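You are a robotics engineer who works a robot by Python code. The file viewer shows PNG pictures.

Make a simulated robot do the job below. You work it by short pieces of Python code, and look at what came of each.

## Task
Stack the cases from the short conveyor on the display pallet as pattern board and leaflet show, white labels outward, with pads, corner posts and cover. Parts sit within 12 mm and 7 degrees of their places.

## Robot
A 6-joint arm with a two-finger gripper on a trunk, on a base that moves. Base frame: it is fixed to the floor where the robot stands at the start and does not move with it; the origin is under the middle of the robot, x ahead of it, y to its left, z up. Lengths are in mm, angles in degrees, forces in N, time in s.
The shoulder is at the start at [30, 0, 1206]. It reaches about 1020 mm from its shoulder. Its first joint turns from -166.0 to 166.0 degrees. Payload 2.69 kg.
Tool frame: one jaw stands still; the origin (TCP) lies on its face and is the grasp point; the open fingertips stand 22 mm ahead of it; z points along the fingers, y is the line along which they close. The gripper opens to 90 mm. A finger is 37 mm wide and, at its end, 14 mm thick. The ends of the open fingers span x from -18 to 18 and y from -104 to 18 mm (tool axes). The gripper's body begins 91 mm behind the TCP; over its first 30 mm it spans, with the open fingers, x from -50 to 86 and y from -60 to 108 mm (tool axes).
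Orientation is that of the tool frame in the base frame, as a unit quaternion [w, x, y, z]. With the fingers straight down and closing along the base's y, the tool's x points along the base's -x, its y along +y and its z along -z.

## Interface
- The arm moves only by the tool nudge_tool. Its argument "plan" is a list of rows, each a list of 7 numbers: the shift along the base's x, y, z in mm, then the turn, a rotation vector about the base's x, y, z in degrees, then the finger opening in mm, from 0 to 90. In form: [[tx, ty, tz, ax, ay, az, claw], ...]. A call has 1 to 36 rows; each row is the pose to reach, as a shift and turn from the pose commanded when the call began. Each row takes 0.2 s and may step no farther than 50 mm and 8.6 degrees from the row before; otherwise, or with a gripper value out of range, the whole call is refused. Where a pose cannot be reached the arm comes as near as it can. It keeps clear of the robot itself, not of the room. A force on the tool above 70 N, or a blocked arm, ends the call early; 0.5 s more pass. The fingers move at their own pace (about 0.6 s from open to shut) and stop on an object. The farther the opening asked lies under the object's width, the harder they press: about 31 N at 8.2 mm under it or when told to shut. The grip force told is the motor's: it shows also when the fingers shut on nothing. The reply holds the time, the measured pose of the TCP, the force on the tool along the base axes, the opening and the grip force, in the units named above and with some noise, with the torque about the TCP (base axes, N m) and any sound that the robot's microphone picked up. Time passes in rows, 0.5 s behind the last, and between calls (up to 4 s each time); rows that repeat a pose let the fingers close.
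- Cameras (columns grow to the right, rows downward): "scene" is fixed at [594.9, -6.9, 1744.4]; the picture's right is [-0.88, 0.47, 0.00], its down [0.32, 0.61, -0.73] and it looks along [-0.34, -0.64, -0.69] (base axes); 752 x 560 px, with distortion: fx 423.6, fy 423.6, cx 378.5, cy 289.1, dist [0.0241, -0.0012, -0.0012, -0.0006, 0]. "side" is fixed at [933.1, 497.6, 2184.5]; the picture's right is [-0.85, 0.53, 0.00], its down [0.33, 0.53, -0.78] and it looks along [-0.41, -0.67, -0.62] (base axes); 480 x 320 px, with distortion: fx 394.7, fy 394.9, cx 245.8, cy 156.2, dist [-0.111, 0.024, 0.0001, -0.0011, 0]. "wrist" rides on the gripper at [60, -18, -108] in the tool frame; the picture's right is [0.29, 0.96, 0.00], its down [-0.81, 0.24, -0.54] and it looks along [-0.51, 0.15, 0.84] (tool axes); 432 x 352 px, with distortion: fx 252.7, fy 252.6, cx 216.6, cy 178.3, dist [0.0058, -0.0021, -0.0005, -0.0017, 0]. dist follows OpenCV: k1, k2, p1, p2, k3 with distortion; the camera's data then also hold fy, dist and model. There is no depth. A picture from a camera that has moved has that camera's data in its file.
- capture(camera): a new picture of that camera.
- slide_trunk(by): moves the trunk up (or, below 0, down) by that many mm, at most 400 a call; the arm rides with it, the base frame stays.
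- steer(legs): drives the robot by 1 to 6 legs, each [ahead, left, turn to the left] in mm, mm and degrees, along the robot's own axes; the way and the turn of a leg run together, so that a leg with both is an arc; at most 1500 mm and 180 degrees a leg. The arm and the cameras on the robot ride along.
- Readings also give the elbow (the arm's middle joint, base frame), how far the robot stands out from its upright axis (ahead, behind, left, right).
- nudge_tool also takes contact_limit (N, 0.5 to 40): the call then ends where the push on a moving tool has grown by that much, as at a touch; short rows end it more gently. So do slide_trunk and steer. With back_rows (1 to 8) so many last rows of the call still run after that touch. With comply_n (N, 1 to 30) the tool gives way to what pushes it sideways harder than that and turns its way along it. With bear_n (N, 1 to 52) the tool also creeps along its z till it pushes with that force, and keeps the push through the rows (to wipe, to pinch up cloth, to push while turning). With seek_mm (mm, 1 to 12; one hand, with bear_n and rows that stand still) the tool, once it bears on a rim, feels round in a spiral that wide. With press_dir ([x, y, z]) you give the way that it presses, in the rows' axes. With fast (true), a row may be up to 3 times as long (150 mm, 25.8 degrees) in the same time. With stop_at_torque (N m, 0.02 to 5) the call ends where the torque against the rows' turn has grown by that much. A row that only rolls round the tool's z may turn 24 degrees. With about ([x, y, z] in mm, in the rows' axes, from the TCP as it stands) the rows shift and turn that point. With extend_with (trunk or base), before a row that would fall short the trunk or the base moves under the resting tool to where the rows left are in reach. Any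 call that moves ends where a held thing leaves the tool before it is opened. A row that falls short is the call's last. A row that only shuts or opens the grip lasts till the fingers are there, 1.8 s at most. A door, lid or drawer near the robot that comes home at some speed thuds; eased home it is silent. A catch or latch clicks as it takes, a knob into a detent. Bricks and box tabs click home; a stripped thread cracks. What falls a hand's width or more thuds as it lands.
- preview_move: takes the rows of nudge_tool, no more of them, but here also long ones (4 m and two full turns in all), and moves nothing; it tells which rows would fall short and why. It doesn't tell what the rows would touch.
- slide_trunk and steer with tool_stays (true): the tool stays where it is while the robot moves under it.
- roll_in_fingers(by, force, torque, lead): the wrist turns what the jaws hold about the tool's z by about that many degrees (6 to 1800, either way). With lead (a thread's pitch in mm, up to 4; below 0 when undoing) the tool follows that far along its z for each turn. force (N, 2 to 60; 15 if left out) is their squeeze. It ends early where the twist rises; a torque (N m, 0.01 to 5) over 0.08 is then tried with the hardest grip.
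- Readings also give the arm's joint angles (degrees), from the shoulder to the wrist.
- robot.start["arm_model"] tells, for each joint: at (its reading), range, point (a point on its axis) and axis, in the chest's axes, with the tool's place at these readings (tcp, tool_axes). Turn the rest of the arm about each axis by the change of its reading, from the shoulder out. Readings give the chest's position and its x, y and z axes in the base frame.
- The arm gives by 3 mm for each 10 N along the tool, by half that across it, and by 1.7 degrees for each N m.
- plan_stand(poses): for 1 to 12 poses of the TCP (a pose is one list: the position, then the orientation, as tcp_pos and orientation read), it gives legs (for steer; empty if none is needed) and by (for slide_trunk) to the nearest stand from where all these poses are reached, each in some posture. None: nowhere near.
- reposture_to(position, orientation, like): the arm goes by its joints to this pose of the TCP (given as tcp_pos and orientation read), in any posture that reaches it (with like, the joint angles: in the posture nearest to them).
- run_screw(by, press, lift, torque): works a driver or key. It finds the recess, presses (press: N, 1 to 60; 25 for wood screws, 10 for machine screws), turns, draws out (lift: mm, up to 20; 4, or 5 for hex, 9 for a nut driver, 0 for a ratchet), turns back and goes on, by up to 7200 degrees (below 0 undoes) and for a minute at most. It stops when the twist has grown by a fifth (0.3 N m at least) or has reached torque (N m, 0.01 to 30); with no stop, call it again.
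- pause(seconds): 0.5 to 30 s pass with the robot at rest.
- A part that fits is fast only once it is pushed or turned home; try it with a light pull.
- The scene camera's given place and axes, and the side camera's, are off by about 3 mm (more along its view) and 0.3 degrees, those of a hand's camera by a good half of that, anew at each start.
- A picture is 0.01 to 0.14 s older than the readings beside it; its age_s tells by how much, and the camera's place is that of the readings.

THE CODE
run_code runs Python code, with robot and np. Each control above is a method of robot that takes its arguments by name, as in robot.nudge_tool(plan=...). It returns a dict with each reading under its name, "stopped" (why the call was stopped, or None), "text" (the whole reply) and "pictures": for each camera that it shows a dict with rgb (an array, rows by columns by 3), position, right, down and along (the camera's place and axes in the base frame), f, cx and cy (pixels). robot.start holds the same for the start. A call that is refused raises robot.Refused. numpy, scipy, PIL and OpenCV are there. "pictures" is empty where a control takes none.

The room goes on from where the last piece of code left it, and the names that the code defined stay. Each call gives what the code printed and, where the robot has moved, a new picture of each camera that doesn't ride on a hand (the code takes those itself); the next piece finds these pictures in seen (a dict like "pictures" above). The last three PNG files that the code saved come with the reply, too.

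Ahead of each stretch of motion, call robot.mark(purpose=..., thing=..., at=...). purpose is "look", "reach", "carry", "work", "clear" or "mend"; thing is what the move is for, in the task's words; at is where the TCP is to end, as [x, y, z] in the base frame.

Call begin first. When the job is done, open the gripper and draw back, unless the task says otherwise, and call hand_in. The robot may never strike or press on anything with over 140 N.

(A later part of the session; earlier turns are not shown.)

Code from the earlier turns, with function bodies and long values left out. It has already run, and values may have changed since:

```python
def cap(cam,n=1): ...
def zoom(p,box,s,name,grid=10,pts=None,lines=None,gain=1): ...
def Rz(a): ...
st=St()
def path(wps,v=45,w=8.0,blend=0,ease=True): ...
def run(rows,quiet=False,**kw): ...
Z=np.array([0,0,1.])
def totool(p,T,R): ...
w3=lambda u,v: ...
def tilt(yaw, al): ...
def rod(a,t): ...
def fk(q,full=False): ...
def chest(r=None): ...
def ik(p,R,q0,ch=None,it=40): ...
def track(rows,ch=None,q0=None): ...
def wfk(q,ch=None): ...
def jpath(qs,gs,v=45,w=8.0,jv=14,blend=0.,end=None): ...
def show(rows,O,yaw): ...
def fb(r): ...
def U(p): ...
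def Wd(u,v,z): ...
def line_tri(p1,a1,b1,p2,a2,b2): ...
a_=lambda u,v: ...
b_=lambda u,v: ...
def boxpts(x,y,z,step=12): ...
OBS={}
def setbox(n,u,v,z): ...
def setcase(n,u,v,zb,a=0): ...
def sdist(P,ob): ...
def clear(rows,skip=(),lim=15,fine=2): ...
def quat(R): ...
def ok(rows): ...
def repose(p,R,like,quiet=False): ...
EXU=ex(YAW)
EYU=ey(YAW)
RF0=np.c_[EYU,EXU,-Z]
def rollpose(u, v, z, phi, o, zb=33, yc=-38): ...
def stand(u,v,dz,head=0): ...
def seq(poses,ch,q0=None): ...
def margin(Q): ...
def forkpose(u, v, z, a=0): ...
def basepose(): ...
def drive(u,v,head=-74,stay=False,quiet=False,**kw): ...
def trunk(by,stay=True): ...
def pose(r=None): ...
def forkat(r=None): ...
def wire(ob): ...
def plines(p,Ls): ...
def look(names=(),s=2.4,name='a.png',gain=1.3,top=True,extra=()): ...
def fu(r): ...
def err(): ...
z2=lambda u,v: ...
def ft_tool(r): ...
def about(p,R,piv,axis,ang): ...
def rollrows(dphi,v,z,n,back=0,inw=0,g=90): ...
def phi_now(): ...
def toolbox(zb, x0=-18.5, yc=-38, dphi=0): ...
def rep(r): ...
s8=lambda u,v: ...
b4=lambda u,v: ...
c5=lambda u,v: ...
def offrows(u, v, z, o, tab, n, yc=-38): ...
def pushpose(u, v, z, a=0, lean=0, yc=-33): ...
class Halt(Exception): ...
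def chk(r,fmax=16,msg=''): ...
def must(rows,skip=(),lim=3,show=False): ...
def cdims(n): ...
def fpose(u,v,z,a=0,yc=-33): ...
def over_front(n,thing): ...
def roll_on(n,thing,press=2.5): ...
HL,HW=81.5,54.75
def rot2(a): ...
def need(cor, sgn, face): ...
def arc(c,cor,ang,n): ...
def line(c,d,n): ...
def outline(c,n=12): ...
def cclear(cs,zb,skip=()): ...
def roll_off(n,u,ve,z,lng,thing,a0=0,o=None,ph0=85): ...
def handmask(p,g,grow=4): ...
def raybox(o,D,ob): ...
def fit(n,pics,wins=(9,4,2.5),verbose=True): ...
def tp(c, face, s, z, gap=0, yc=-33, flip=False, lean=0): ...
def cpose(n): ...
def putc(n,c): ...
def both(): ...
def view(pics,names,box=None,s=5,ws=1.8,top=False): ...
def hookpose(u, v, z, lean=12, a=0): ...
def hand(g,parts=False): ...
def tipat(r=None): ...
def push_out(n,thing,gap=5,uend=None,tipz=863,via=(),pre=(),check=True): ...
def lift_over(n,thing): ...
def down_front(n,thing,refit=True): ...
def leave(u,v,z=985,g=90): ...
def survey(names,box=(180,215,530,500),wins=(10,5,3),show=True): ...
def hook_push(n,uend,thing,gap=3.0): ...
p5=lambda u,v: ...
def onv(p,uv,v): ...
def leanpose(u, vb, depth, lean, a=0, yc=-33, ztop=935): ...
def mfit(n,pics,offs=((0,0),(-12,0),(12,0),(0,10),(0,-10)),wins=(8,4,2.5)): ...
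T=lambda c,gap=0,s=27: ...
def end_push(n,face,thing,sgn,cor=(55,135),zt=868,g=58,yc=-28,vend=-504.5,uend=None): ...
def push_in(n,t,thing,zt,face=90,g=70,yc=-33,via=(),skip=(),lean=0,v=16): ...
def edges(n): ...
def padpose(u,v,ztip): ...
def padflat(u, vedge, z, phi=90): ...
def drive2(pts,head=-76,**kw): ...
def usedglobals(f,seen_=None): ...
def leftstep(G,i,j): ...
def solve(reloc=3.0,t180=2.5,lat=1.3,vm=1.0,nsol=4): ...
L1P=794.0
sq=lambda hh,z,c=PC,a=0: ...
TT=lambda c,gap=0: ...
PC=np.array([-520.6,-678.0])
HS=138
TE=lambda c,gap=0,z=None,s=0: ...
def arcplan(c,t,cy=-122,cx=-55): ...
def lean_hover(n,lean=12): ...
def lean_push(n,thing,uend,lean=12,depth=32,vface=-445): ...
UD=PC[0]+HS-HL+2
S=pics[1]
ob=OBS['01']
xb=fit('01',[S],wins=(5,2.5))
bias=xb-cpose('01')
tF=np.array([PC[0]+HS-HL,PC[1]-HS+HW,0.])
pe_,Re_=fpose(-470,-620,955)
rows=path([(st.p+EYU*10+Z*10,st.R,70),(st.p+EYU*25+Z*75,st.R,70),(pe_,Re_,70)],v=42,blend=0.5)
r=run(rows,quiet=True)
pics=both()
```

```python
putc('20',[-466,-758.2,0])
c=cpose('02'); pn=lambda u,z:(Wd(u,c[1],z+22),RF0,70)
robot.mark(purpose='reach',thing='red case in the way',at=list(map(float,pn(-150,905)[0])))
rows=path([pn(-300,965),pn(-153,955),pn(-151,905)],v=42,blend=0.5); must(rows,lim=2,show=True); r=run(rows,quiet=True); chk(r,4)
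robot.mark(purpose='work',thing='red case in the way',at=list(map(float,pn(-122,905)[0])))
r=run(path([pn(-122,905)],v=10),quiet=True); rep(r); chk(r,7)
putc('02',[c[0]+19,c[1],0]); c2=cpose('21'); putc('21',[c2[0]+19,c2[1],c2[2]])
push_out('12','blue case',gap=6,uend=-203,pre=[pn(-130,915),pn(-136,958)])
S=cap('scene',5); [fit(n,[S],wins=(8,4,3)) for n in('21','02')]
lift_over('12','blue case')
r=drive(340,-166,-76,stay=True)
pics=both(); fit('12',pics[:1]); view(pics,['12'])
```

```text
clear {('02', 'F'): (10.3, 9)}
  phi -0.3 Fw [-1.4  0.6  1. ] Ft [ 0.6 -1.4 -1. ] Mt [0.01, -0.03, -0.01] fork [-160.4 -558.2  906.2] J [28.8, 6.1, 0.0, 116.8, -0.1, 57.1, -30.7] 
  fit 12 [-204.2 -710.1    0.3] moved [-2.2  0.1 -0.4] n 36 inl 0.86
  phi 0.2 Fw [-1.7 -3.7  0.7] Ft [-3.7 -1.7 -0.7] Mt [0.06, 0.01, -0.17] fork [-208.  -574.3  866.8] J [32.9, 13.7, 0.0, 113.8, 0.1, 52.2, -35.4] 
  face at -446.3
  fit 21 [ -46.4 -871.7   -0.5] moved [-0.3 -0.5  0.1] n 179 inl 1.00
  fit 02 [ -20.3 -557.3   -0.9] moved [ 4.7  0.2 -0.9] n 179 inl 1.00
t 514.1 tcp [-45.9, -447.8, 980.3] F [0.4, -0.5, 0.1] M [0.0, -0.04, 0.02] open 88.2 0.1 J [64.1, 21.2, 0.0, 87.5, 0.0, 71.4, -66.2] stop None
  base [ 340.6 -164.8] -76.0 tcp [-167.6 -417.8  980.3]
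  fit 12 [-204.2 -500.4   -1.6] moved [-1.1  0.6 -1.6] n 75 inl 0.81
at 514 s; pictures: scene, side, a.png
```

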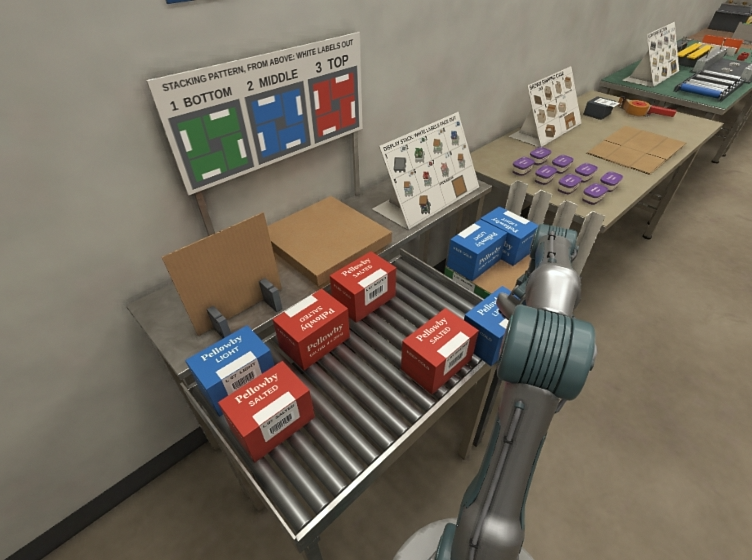

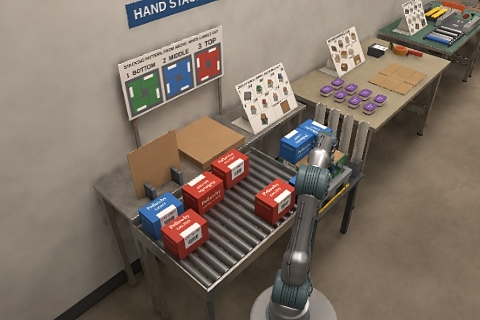

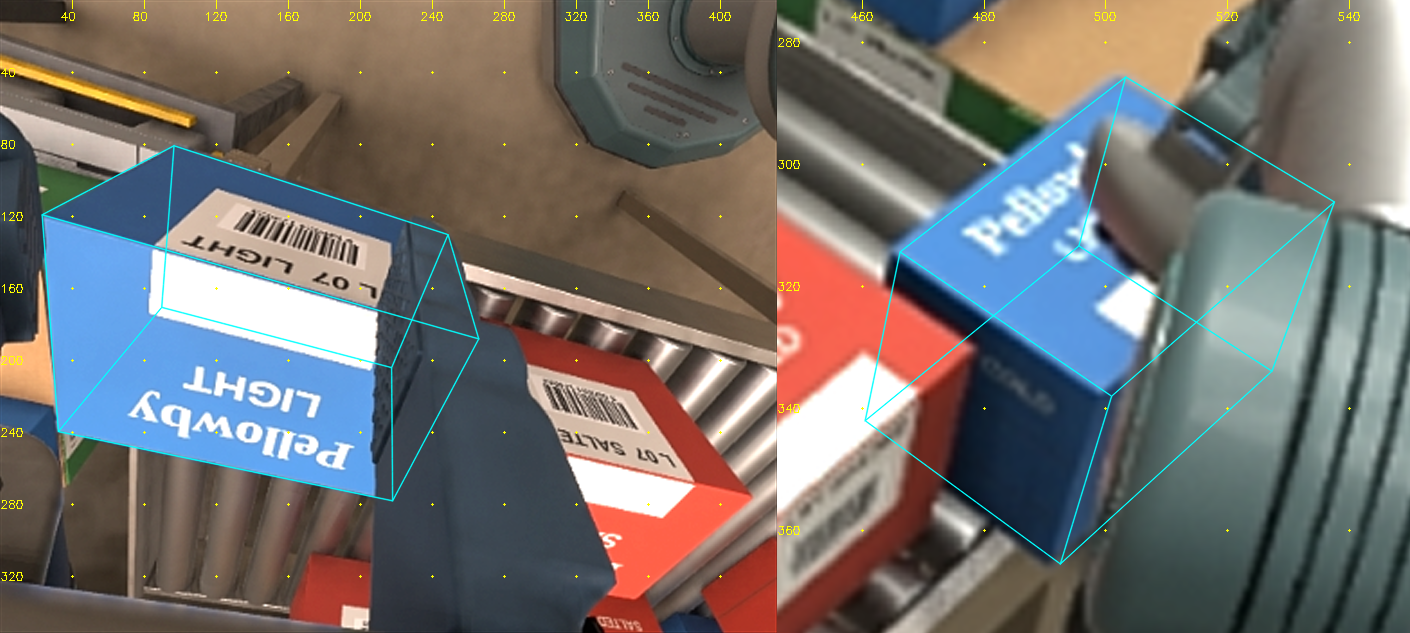

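```python
down_front('12','blue case'); roll_on('12','blue case')
UD=PC[0]-HS+HL-2.5
robot.mark(purpose='carry',thing='blue case',at=list(map(float,rollpose(UD,-544,793,0,24,29)[0])))
r=drive(-28,-168,-76); rep(r)
roll_off('12',UD,-544,793,True,'blue case')
setcase('12',*cpose('12')[:2],L1P+2,0)
pics=[cap('wrist',3),cap('scene',8)]; c_=cpose('12'); fit('12',pics[1:],wins=(5,2.5)); view(pics,['12','pad1'],ws=2)
```

```text
phi 0.0 Fw [-0.2  0.5  1.2] Ft [ 0.5 -0.2 -1.2] Mt [-0.01, -0.03, -0.0] fork [-205.5 -422.6  827.1] J [63.7, 28.2, 0.0, 97.9, 0.1, 53.8, -65.9] stopped in row 5: the force on the tool changed by as much as was asked; the commanded pose now lies on the row's line, as far along as the tool got
  phi 39.6 Fw [0.2 7.2 1.5] Ft [ 4.6  0.1 -5.8] Mt [0.07, -0.31, 0.29] fork [-205.1 -429.2  794.1] J [80.1, 31.2, 0.0, 110.6, 57.3, 48.3, -125.3] 
  phi 88.6 Fw [  0.8   1.  -10.4] Ft [10.4  0.7 -0.8] Mt [-0.01, -0.31, 0.4] fork [-207.1 -392.1  775.4] J [95.1, 56.3, 0.0, 106.5, 82.8, 90.7, -162.3] 
  weight 10.4 CoM y,z -38.0 -30.0
t 534.3 tcp [-411.7, -508.1, 776.7] F [0.4, 0.4, -11.6] M [-0.21, -0.46, 0.05] open 88.3 0.1 J [95.1, 56.3, 0.0, 106.5, 82.8, 90.6, -162.3] stop None
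  base [ -26.4 -169.8] -76.0 tcp [-535.8 -374.9  776.7]
  phi 88.4 Fw [  0.5   0.3 -11.6] Ft [11.6  0.3  0. ] Mt [-0.07, -0.33, 0.38] fork [-573.7 -397.   775.5] J [95.1, 56.3, 0.0, 106.5, 82.8, 90.6, -162.3] 
  joints (9, 6, 41, 0)
  phi 43.7 Fw [ 1.8  9.4 -3.7] Ft [ 9.4  1.7 -3.8] Mt [-0.02, -0.0, 0.35] fork [-582.  -505.3  770.1] J [74.2, 36.9, 0.0, 107.1, 66.6, 47.0, -128.2] 
  phi 0.5 Fw [1.7 1.1 7.4] Ft [ 1.   1.6 -7.4] Mt [0.06, -0.32, -0.05] fork [-580.8 -502.3  802.1] J [57.7, 34.9, 0.0, 90.6, 0.4, 54.0, -59.8] 
  case at [-580.8 -575.1  849.5]
  fit 12 [-576.6 -581.2    0.6] moved [ 4.2 -6.1  0.6] n 91 inl 0.97
at 539 s; pictures: scene, side, a.png
```

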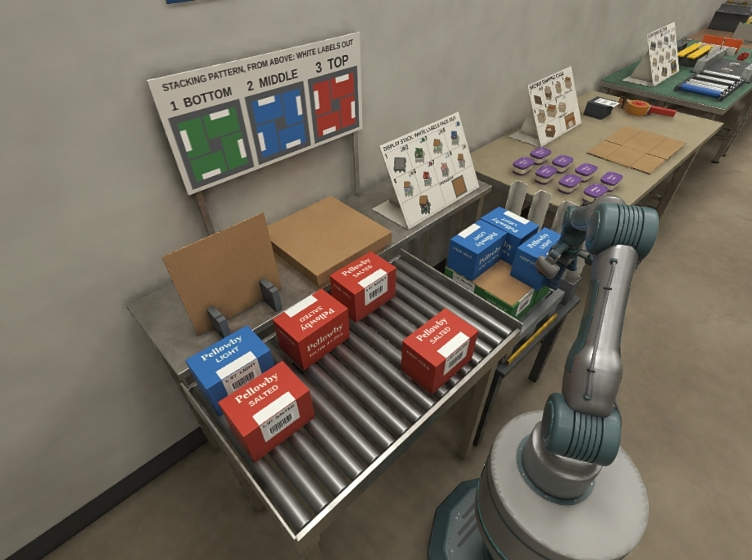

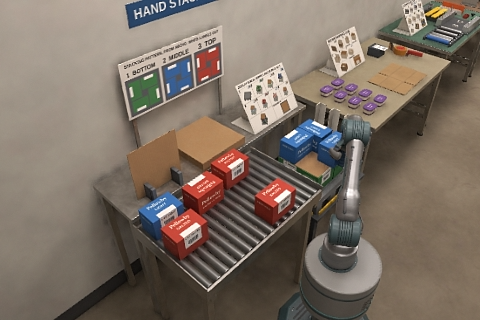

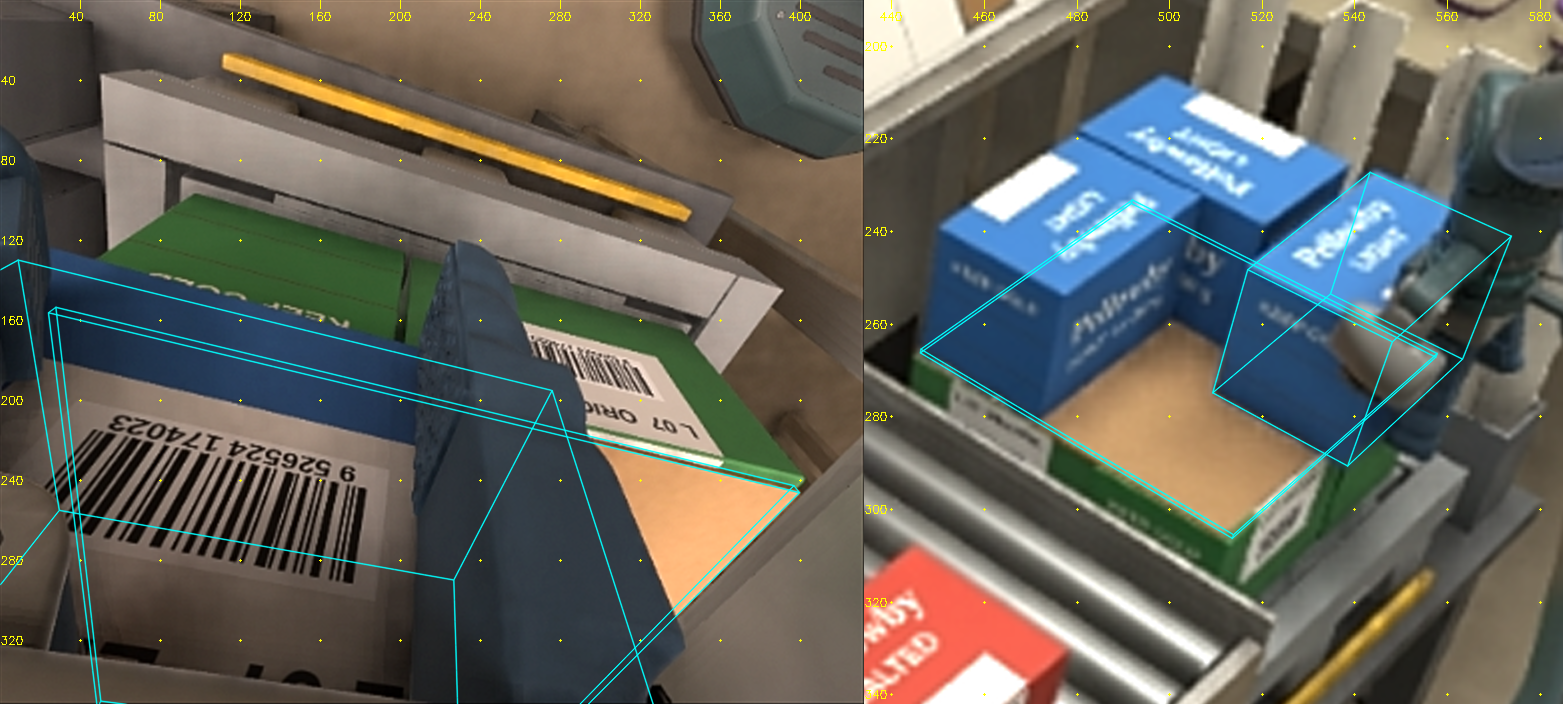

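```python
W=pics[0]; print('barcode',onv(W,(43,214.5),-520.3),onv(W,(182,244.5),-520.3))
putc('12',[-577.2,-575.3,0])
tN=np.array([PC[0]-HS+HL,-593.3,0.])
push_in('12',tN,'blue case',L1P+43,v=14,skip=['01'])
pe_,Re_=fpose(-545,-500,960)
robot.mark(purpose='clear',thing='blue case',at=list(map(float,pe_)))
rows=path([(st.p+EYU*10+Z*10,st.R,70),(st.p+EYU*16+Z*75,st.R,80),(pe_,Re_,90)],v=42,blend=0.5); must(rows,lim=0.5); r=run(rows,quiet=True); chk(r,4)
pics=both(); fit('12',pics[:1],wins=(6,3)); view(pics,['12','20','01'],ws=2); print(edges('12'))
```

```text
barcode [-606.1 -520.3  858.7] [-552.8 -520.3  859.2]
  case clear {'01': 1.3}
  phi -0.0 Fw [ 0.1  5.5 -0.8] Ft [5.5 0.1 0.8] Mt [-0.06, -0.1, 0.12] fork [-583.7 -521.   836.2] J [56.2, 34.5, 0.0, 85.3, 0.2, 60.3, -58.0] 
  fit 12 [-582.  -593.5   -0.3] moved [-4.9 -0.2 -0.3] n 106 inl 0.79
(array([-143.2,   29.3]), array([ 20.4, 139.6]))
at 542 s; pictures: scene, side, a.png
```

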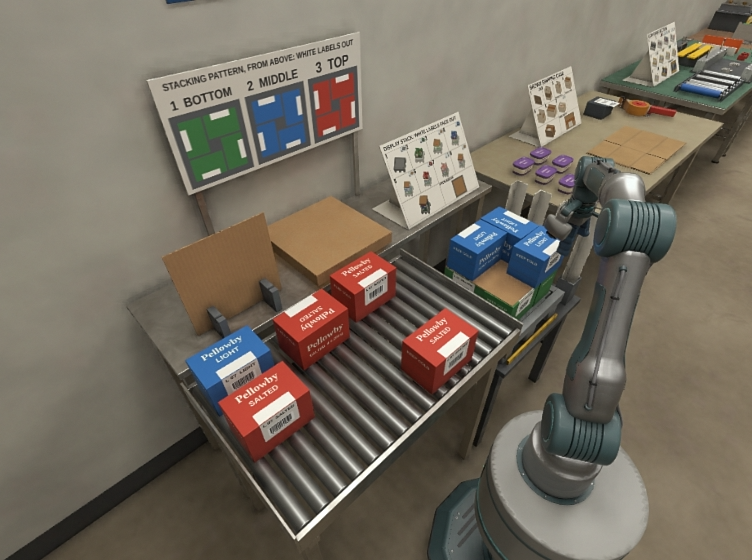

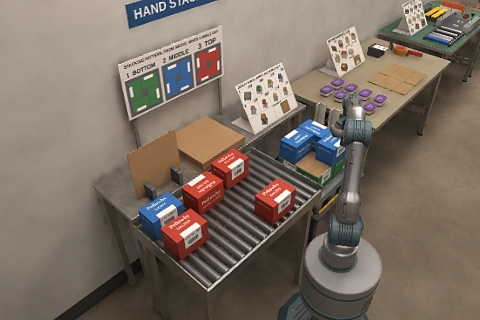

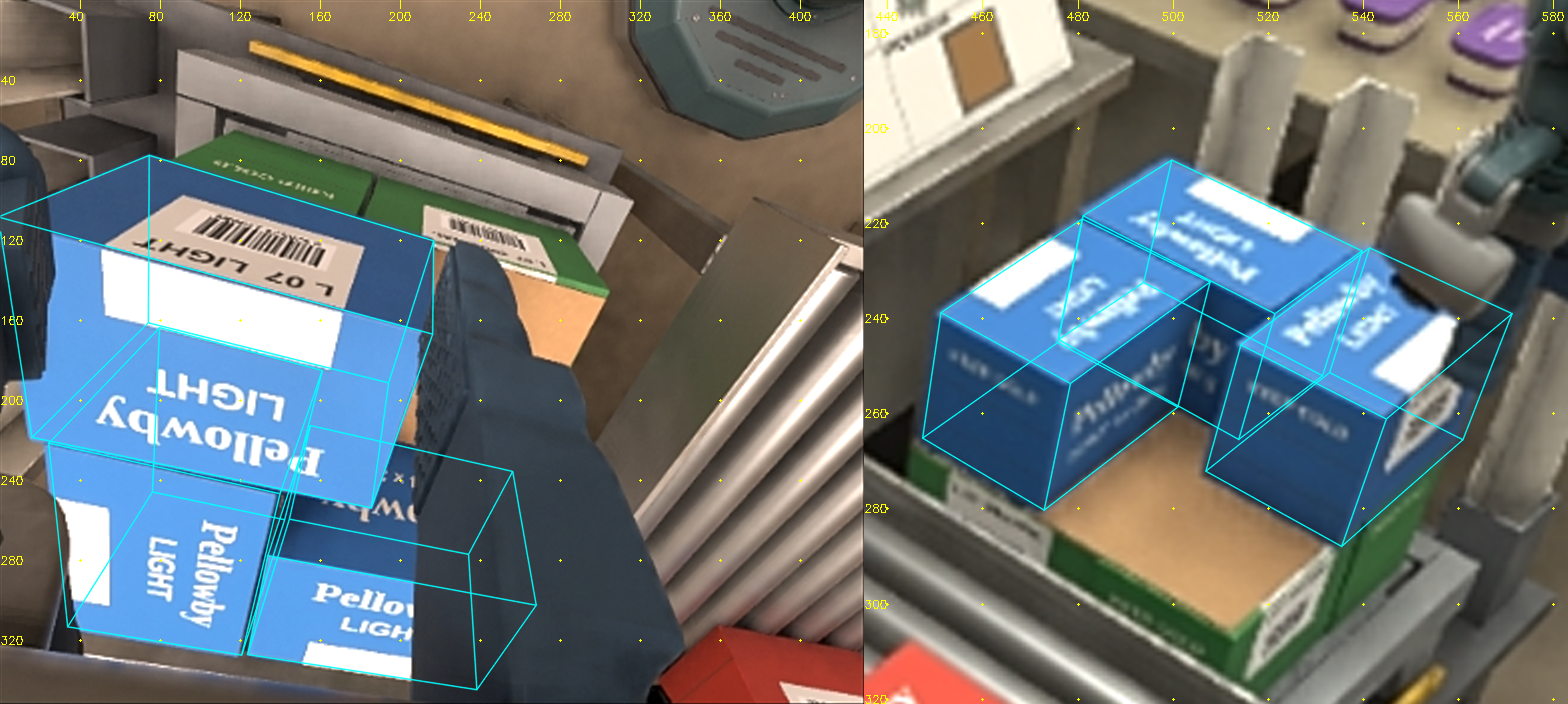

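```python
W_h3=pics[0]
def mhook(u,v,z,lean=18,a=0):
    R=Rz(a)@rod(EYU,np.radians(-lean))@RF0; return Wd(u,v,z)-R@np.array([0,-70,20]),R
c=cpose('12'); pa,Rm=mhook(c[0]-HL-6,c[1],909-17)
rows=path([(pa+Z*45,Rm,70),(pa,Rm,70)],v=38,blend=0.4); must(rows,lim=1,show=True); print(margin(track(rows)))
robot.mark(purpose='mend',thing='blue case',at=list(map(float,pa+EXU*10)))
r=run(rows,quiet=True); chk(r,3)
W=cap('wrist',2); view([W],['12'],top=True,ws=2.2)
```

```text
clear {('12', 'M'): (13.2, 6), ('posts', 'body'): (12.0, 6), ('12', 'F'): (2.7, 6)}
would fall short: row 5, 6, 7 (row 5: joint 5 at its end (1 is at the shoulder); short by 17.0 mm and 2.0 degrees; the last pose is in reach with the trunk moved by 50.0 mm; with extend_with the robot looks for a place from which the rows are in reach) {}
Traceback (most recent call last):
  File "code152", line 5, in <module>
    rows=path([(pa+Z*45,Rm,70),(pa,Rm,70)],v=38,blend=0.4); must(rows,lim=1,show=True); print(margin(track(rows)))
                                                            ~~~~^^^^^^^^^^^^^^^^^^^^^^
  File "code52", line 9, in must
    if not t.startswith('every') or bad: print(t,bad); raise Halt('path')
                                                       ^^^^^^^^^^^^^^^^^^
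Halt: path
at 542 s; pictures: scene, side
```

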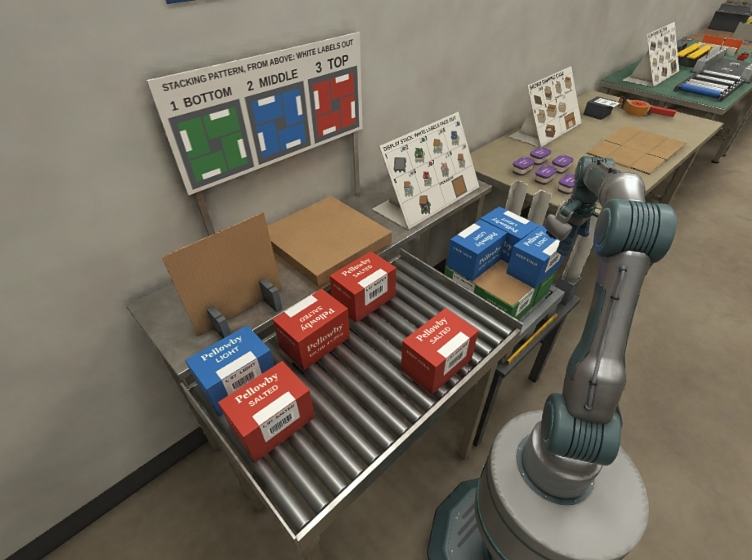

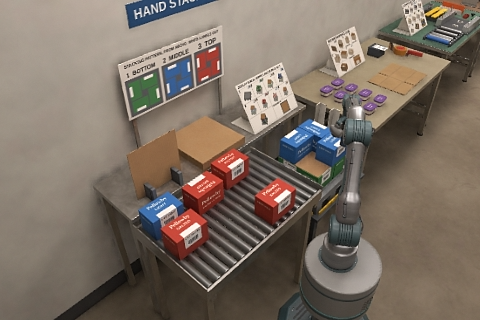

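```python
def mhook(u,v,z,lean=18,fwd=0):
    R=rod(-EXU,np.radians(fwd))@rod(EYU,np.radians(-lean))@RF0; return Wd(u,v,z)-R@np.array([0,-70,20]),R
for lean,fwd in[(18,0),(18,10),(18,16),(16,16),(20,20)]:
    pa,Rm=mhook(c[0]-HL-4,c[1],909-13,lean,fwd)
    rows=path([(pa+Z*42,Rm,70),(pa,Rm,70)],v=38,blend=0.4); Q=track(rows); print(lean,fwd,margin(Q),Q[-1].round(),clear(rows,lim=25),ok(rows)[:30])
```

```text
18 0 (-9, 5, 75, 18) [ 57.  74.   0.  -0.  11. 121. -55.  10.] {('posts', 'M'): (22.9, 5), ('12', 'M'): (11.2, 6), ('posts', 'body'): (16.0, 6), ('12', 'F'): (6.7, 6)} would fall short: row 5, 6, 7 
18 10 (10, 5, 75, 0) [ 60.  57.   0.  33.  17. 101. -62.   0.] {('12', 'M'): (11.3, 5), ('posts', 'M'): (22.9, 4), ('posts', 'body'): (12.4, 5), ('12', 'F'): (3.3, 5)} every row is in reach
18 16 (17, 5, 74, 0) [ 62.  53.   0.  42.  22.  94. -67.   0.] {('12', 'M'): (11.3, 5), ('posts', 'M'): (22.9, 4), ('posts', 'body'): (11.1, 5), ('12', 'F'): (1.0, 5)} every row is in reach
16 16 (21, 5, 74, 0) [ 62.  51.   0.  46.  21.  90. -67.   0.] {('12', 'M'): (10.8, 5), ('12', 'F'): (-1.3, 5), ('posts', 'M'): (22.8, 4), ('posts', 'body'): (15.7, 5)} every row is in reach
20 20 (16, 5, 74, 0) [ 64.  54.   0.  43.  26.  95. -69.   0.] {('12', 'M'): (10.8, 5), ('posts', 'M'): (21.2, 5), ('posts', 'body'): (3.7, 6), ('12', 'F'): (1.6, 6)} every row is in reach
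at 542 s; pictures: scene, side
```

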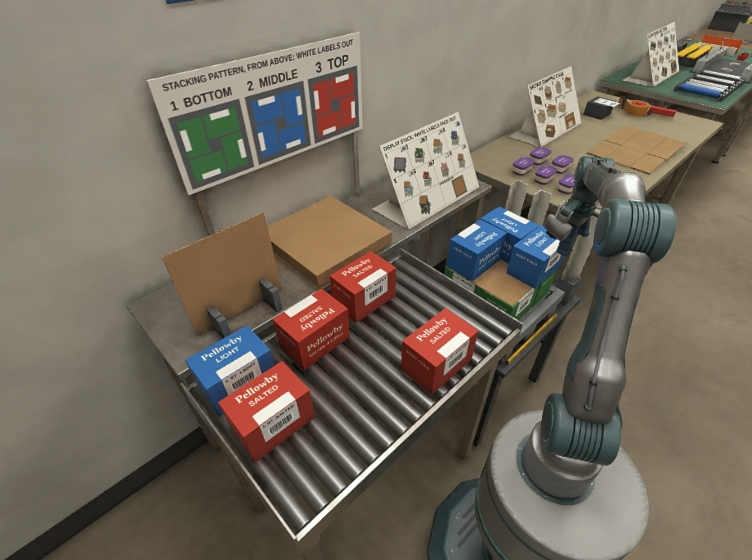

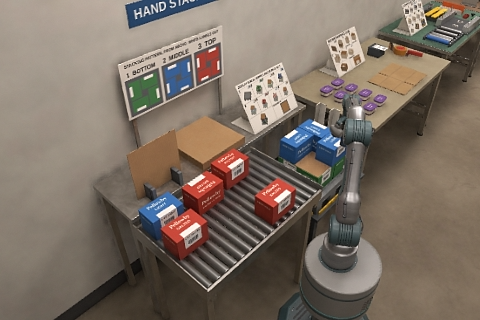

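```python
pa,Rm=mhook(c[0]-HL-3,c[1],909-11,18,10)
rows=path([(pa+Z*42,Rm,70),(pa,Rm,70)],v=38,blend=0.4); must(rows,lim=1)
robot.mark(purpose='mend',thing='blue case',at=list(map(float,pa+EXU*10)))
r=run(rows,quiet=True); chk(r,3); print(U(err()))
W=cap('wrist',2); view([W],['12'],top=True,ws=2.2)
```

```text
[2.2 1.3 1.9]
at 544 s; pictures: scene, side, a.png
```

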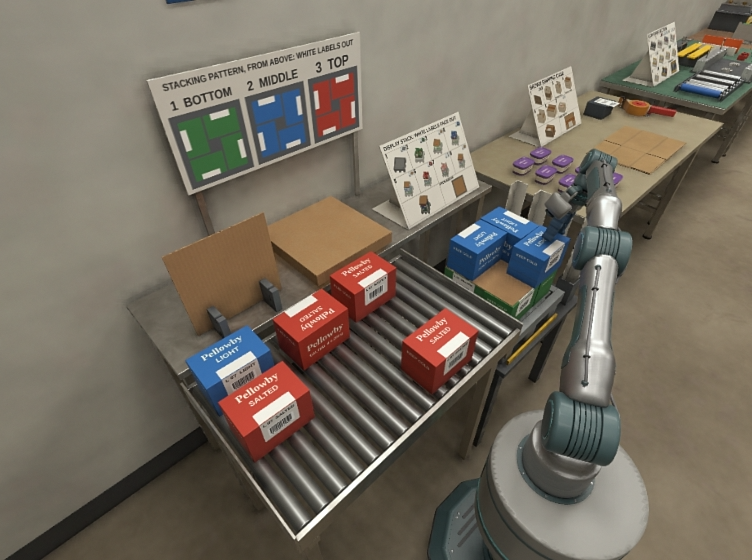

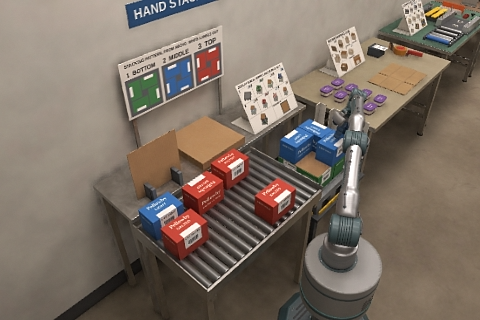

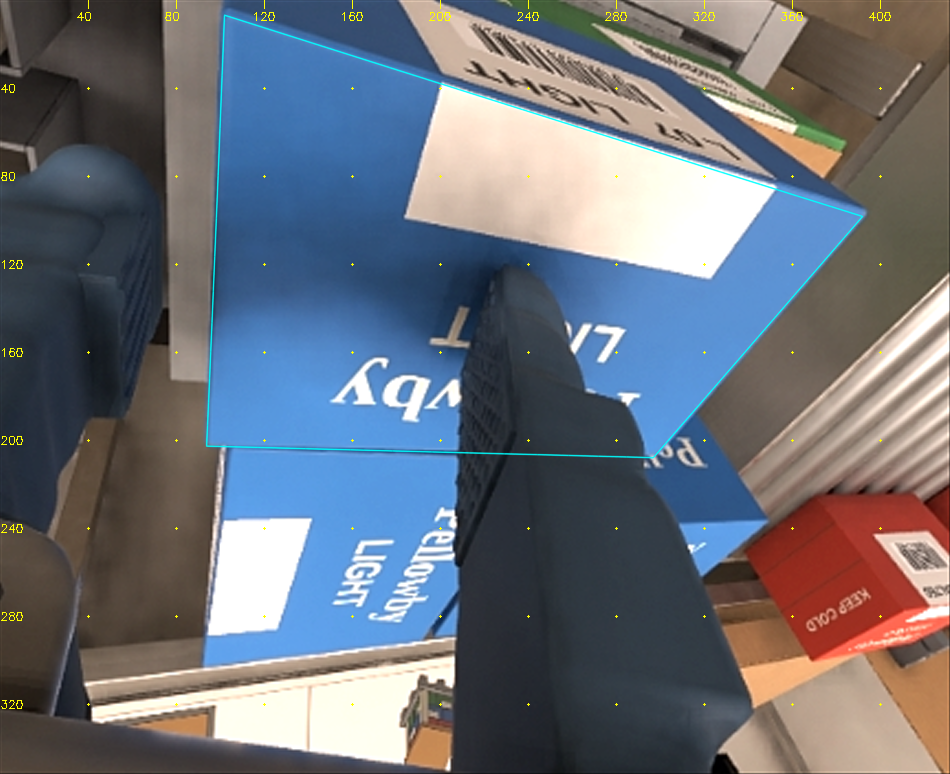

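```python
r=run([(st.p+EXU*d,st.R,70) for d in np.arange(4,25,4)],contact_limit=2.5,quiet=True); rep(r)
W=cap('wrist',2); x=fit('12',[W],wins=(6,3)); du=float(np.clip(PC[0]-HS+HL-x[0],0,6)); print(du)
if r['stopped'] and du>1:
    r=run([(st.p+EXU*(du+0.7)*f,st.R,70) for f in (0.4,0.8,1)],quiet=True); rep(r)
W=cap('wrist',2); fit('12',[W],wins=(6,3)); view([W],['12','01'],top=True,ws=2.2); print(edges('12'))
```

```text
phi 10.1 Fw [ 1.1  0.5 -0.4] Ft [0.6 0.9 0.6] Mt [-0.02, -0.04, 0.03] fork [-627.1 -594.7  904.3] J [59.5, 53.6, 0.0, 40.2, 17.1, 97.1, -62.3] stopped in row 4: the force on the tool changed by as much as was asked; the commanded pose now lies on the row's line, as far along as the tool got
  fit 12 [-582.4 -594.8    0.8] moved [-0.4 -1.2  1.1] n 69 inl 0.72
5.310598875431879
  phi 10.0 Fw [-2.   2.1 -0.1] Ft [ 2.1 -1.8 -0.9] Mt [0.09, -0.01, 0.09] fork [-622.4 -593.4  904.1] J [59.3, 52.1, 0.0, 42.8, 17.0, 95.8, -62.5] 
  fit 12 [-579.4 -594.6    0.7] moved [ 3.   0.2 -0.1] n 83 inl 0.59
(array([-141. ,   27.7]), array([ 23.4, 139.2]))
at 546 s; pictures: scene, side, a.png
```

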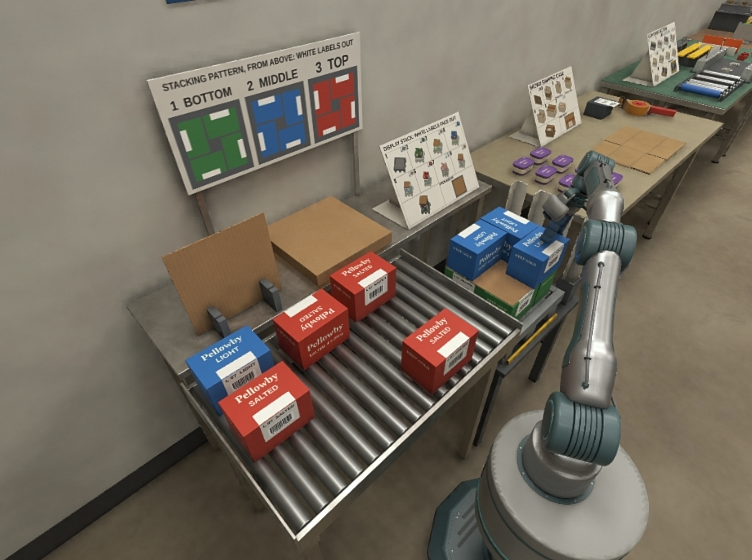

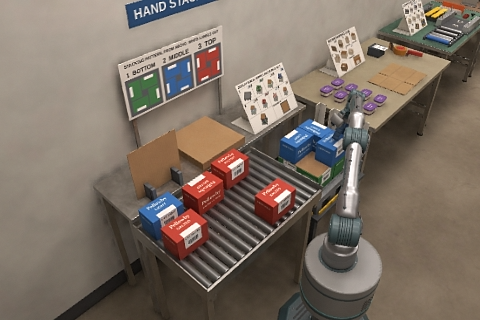

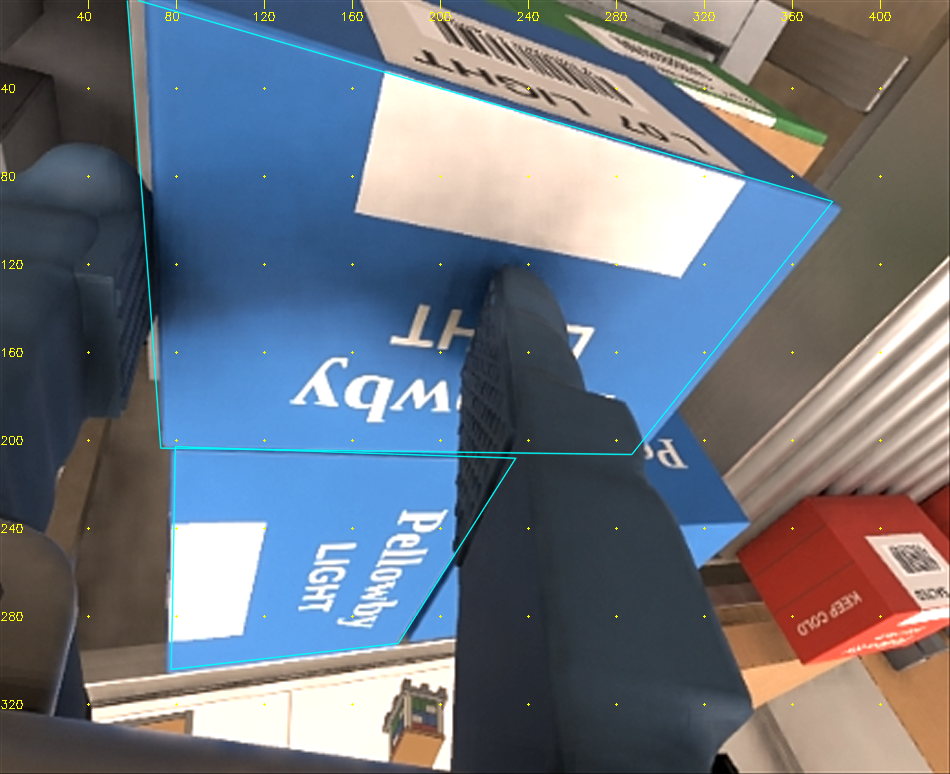

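```python
putc('12',[-577.2,-594.3,0.2])
c=cpose('13'); ph,Rh_=hookpose(c[0]+HL+3,c[1]+1.5,953)
b,_=basepose(); sh=335-b[0]
robot.mark(purpose='reach',thing='red case in the way',at=list(map(float,ph-Z*38)))
mid=fpose(-480,-600,985)
rows=path([(st.p-EXU*5+Z*6,st.R,70),(st.p-EXU*3+Z*40,st.R,70),(*mid,80),(ph-EXU*sh+Z*22,Rh_,90)],v=46,blend=0.7); must(rows,lim=0.5,show=True); print(margin(track(rows)))
r=run(rows,quiet=True); chk(r,4)
r=drive(335,-168,-76)
rows=path([(ph,Rh_,90)],v=30); must(rows,lim=3); r=run(rows,quiet=True); chk(r,4)
pics=both(); fit('13',pics[:1],wins=(8,4)); view(pics,['13'],top=True)
```

```text
clear {('12', 'F'): (10.0, 0), ('12', 'M'): (2.6, 0)}
(16, 5, 68, 0)
t 553.6 tcp [647.0, -555.1, 997.6] F [-0.2, 0.4, 0.5] M [0.0, -0.04, -0.04] open 89.3 0.0 J [-22.8, 20.3, 0.0, 86.8, -11.3, 77.4, 23.5] stop None
  base [ 325.2 -166.3] -76.3 tcp [ 468.9 -711.9  997.6]
  fit 13 [ 389.1 -717.5   -0.8] moved [-1.4 -1.5  0.8] n 105 inl 0.64
at 554 s; pictures: scene, side, a.png
```

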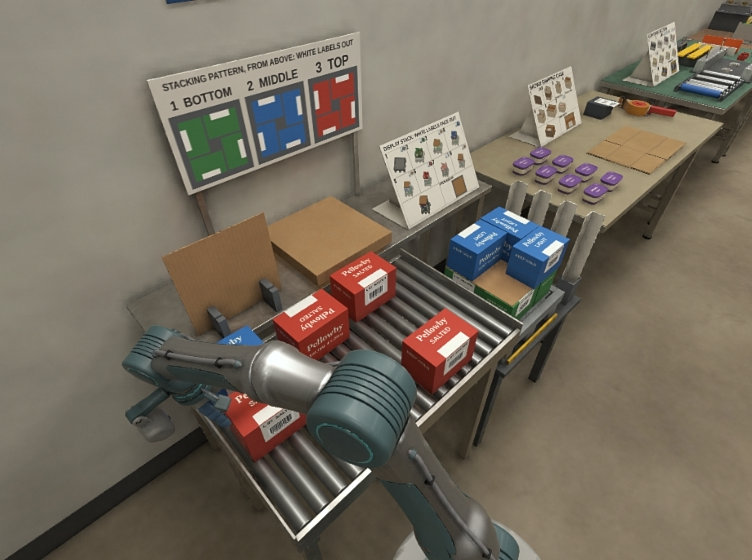

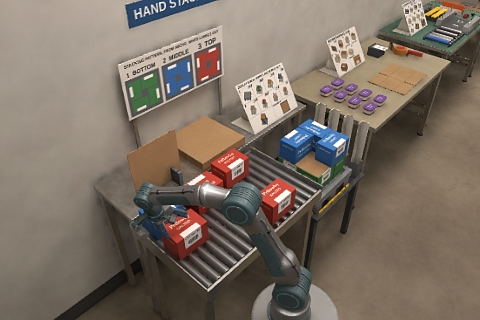

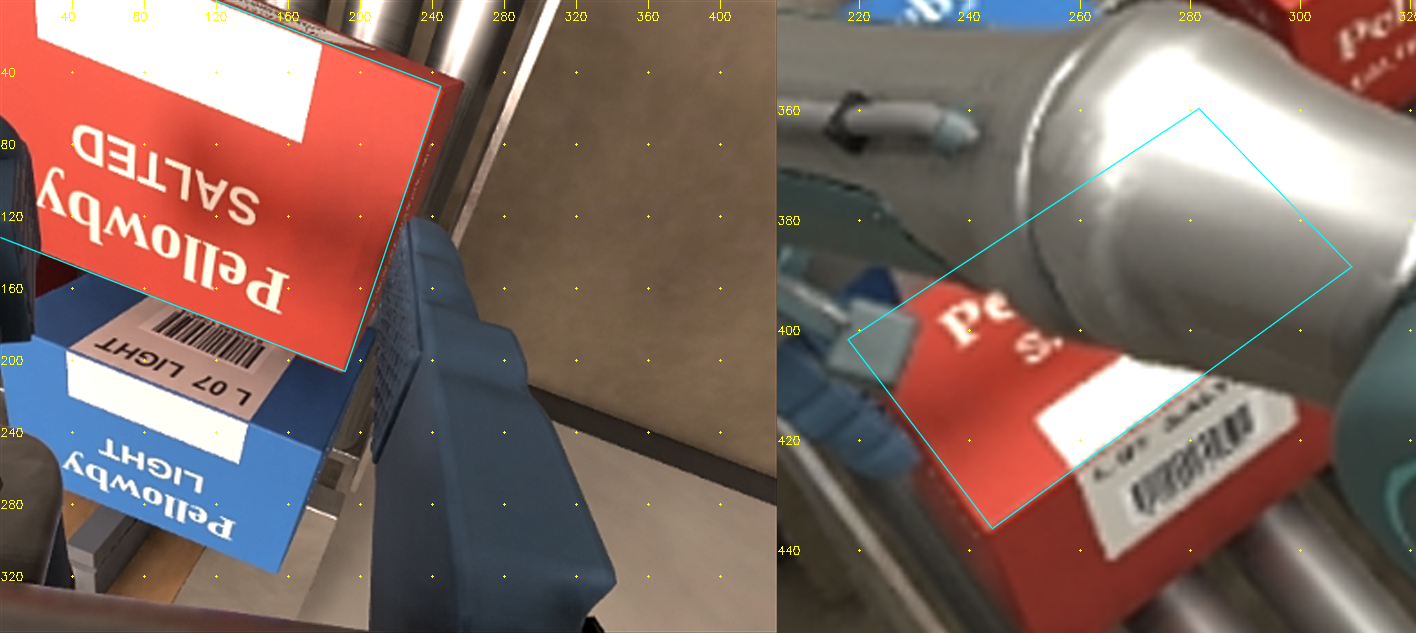

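```python
hook_push('13',-10,'red case in the way')
putc('23',[118,-873,-1.5]); putc('10',[-45,-843,0.7]); putc('21',[-208,-871.7,0]); putc('02',[-182,-557,-1])
S=cap('scene',5); [mfit(n,[S]) for n in('23','10','21','02')]; view([S],['13','02','23','21','10'],top=True,ws=2.2)
```

```text
phi -0.3 Fw [ 3.5  1.6 -1.4] Ft [1.6 3.7 0.7] Mt [-0.05, -0.02, 0.01] fork [  34.7 -714.7  922.9] J [18.9, 23.5, 0.0, 91.7, -12.4, 61.3, -15.5] 
  mfit 23 [ 136.5 -869.1   -1.3] moved [18.5  3.9  0.2] ['76', 'inl', '0.92']
  mfit 10 None moved  
  mfit 21 [-228.5 -870.8   -2.1] moved [-20.5   0.9  -2.1] ['15', 'inl', '1.00']
  mfit 02 [-190.  -555.9   -1.4] moved [-8.   1.1 -0.4] ['45', 'inl', '0.96']
at 560 s; pictures: scene, side, a.png
```

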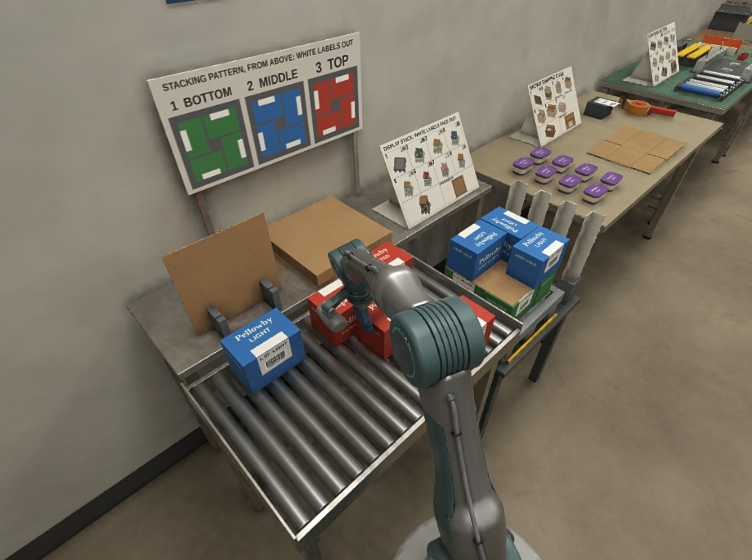

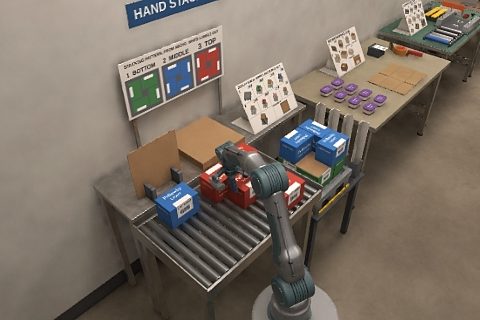

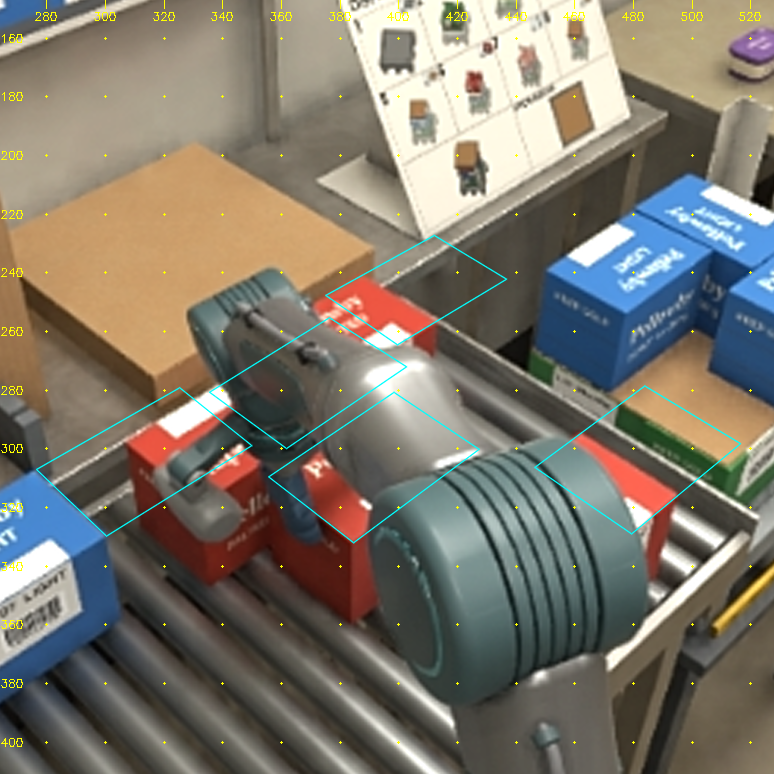

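```python
putc('23',[285,-873,-1.5]); putc('10',[0,-843,0.7]); putc('21',[-163,-871.7,0]); putc('02',[-140,-557,-1])
p1,Rh_=hookpose(-204+HL,tipat()[1],915)
robot.mark(purpose='carry',thing='red case in the way',at=list(map(float,p1)))
rows=path([(p1,Rh_,90)],v=24); must(rows,skip=['13']); r=run(rows,quiet=True); rep(r); chk(r,10); putc('13',[tipat()[0]-HL,-716,0])
S=cap('scene',5); mfit('23',[S],offs=((0,0),(-12,0),(12,0),(-24,0),(24,0)))
u,v,a,hd,lng=cdims('23'); ph,Rl=leanpose(u,v-hd-4,-14,14,a=a)
robot.mark(purpose='reach',thing='blue case',at=list(map(float,ph-Z*46)))
rows=path([(st.p+EXU*6+Z*6,st.R,90),(st.p+EXU*8+Z*50,st.R,90),(ph+Z*10+EYU*30,Rl,70),(ph,Rl,70)],v=46,blend=0.5); must(rows,lim=0.5,show=True)
r=run(rows,quiet=True); chk(r,4)
pics=both(); putc('10',[-45,-843,0.7]); putc('21',[-208,-871.7,0]); putc('02',[-185,-557,-1]); [mfit(n,pics[1:]) for n in('10','21','02','13')]
view(pics,['23','13','02','21','10'],top=True,ws=2)
```

```text
phi -0.2 Fw [ 3.4 -0.4  1.3] Ft [-0.4  3.1 -2. ] Mt [-0.07, 0.0, -0.05] fork [-161.3 -713.8  923.2] J [35.2, 37.2, 0.0, 68.9, -10.0, 67.2, -34.3] 
  mfit 23 [ 300.9 -871.5   -0.2] moved [15.9  1.5  1.3] ['198', 'inl', '1.00']
  clear {('13', 'F'): (4.2, 0), ('13', 'M'): (18.9, 0), ('23', 'F'): (14.1, 13), ('23', 'M'): (15.1, 13)}
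  mfit 10 [ -52.  -841.7   -0.2] moved [-7.   1.3 -0.9] ['109', 'inl', '0.86']
  mfit 21 [-210.4 -871.9   -0.2] moved [-2.4 -0.2 -0.2] ['110', 'inl', '1.00']
  mfit 02 [-192.7 -556.7   -0.4] moved [-7.7  0.3  0.6] ['196', 'inl', '0.99']
  mfit 13 [-203.3 -717.5    0.2] moved [ 2.3 -1.5  0.2] ['177', 'inl', '1.00']
at 566 s; pictures: scene, side, a.png
```

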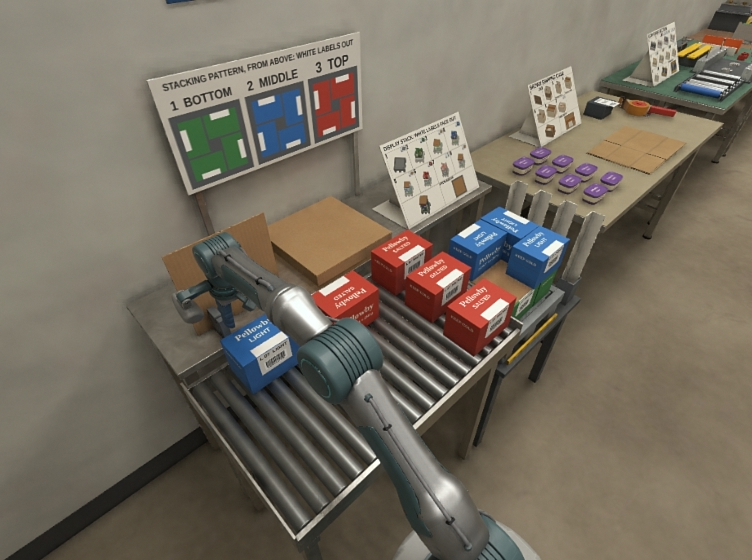

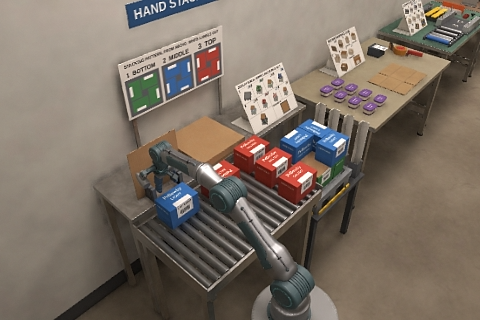

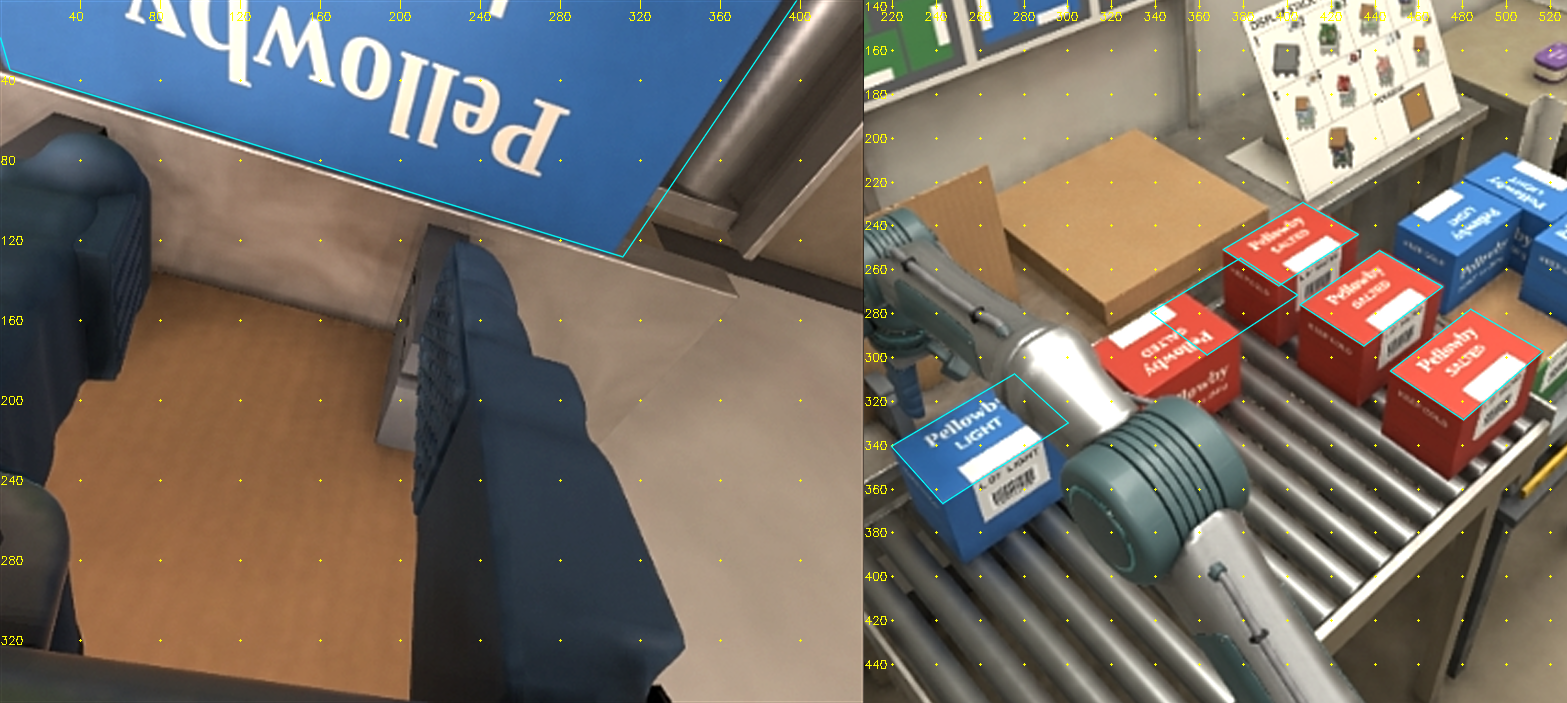

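```python
putc('10',[50,-843,0]); mfit('10',pics[1:],offs=((0,0),(-12,0),(12,0)))
putc('23',[299,-871.5,-0.2])
pa,Rl=leanpose(299-27,-926.3-3,32,14); pb,_=leanpose(299-27,-805-HW+3.5,32,14)
rows=path([(pa+Z*42,Rl,70),(pa,Rl,70)],v=26,blend=0.3); must(rows,lim=1,show=True); r=run(rows,quiet=True); chk(r,3,'dip')
robot.mark(purpose='carry',thing='blue case',at=list(map(float,pb)))
r=run(path([(pb,Rl,70)],v=20),quiet=True); rep(r); chk(r,11); putc('23',[299,-805,0])
S=cap('scene',5); fit('23',[S],wins=(6,3)); view([S],['23','10'],top=True)
```

```text
mfit 10 [  51.9 -843.3   -0. ] moved [ 1.9 -0.3 -0. ] ['73', 'inl', '1.00']
  clear {('23', 'F'): (5.1, 4), ('23', 'M'): (5.0, 4), ('peg2', 'F'): (13.2, 2), ('peg1', 'M'): (13.9, 3)}
  phi 14.0 Fw [-0.2 -4.6  2.8] Ft [-5.2 -0.2 -1.6] Mt [0.0, 0.07, 0.01] fork [ 269.2 -884.3  910.4] J [-0.6, 33.2, 0.0, 76.8, 0.3, 55.8, -1.6] 
  fit 23 [ 302.2 -804.7    0.2] moved [3.2 0.3 0.2] n 125 inl 0.98
at 569 s; pictures: scene, side, a.png
```

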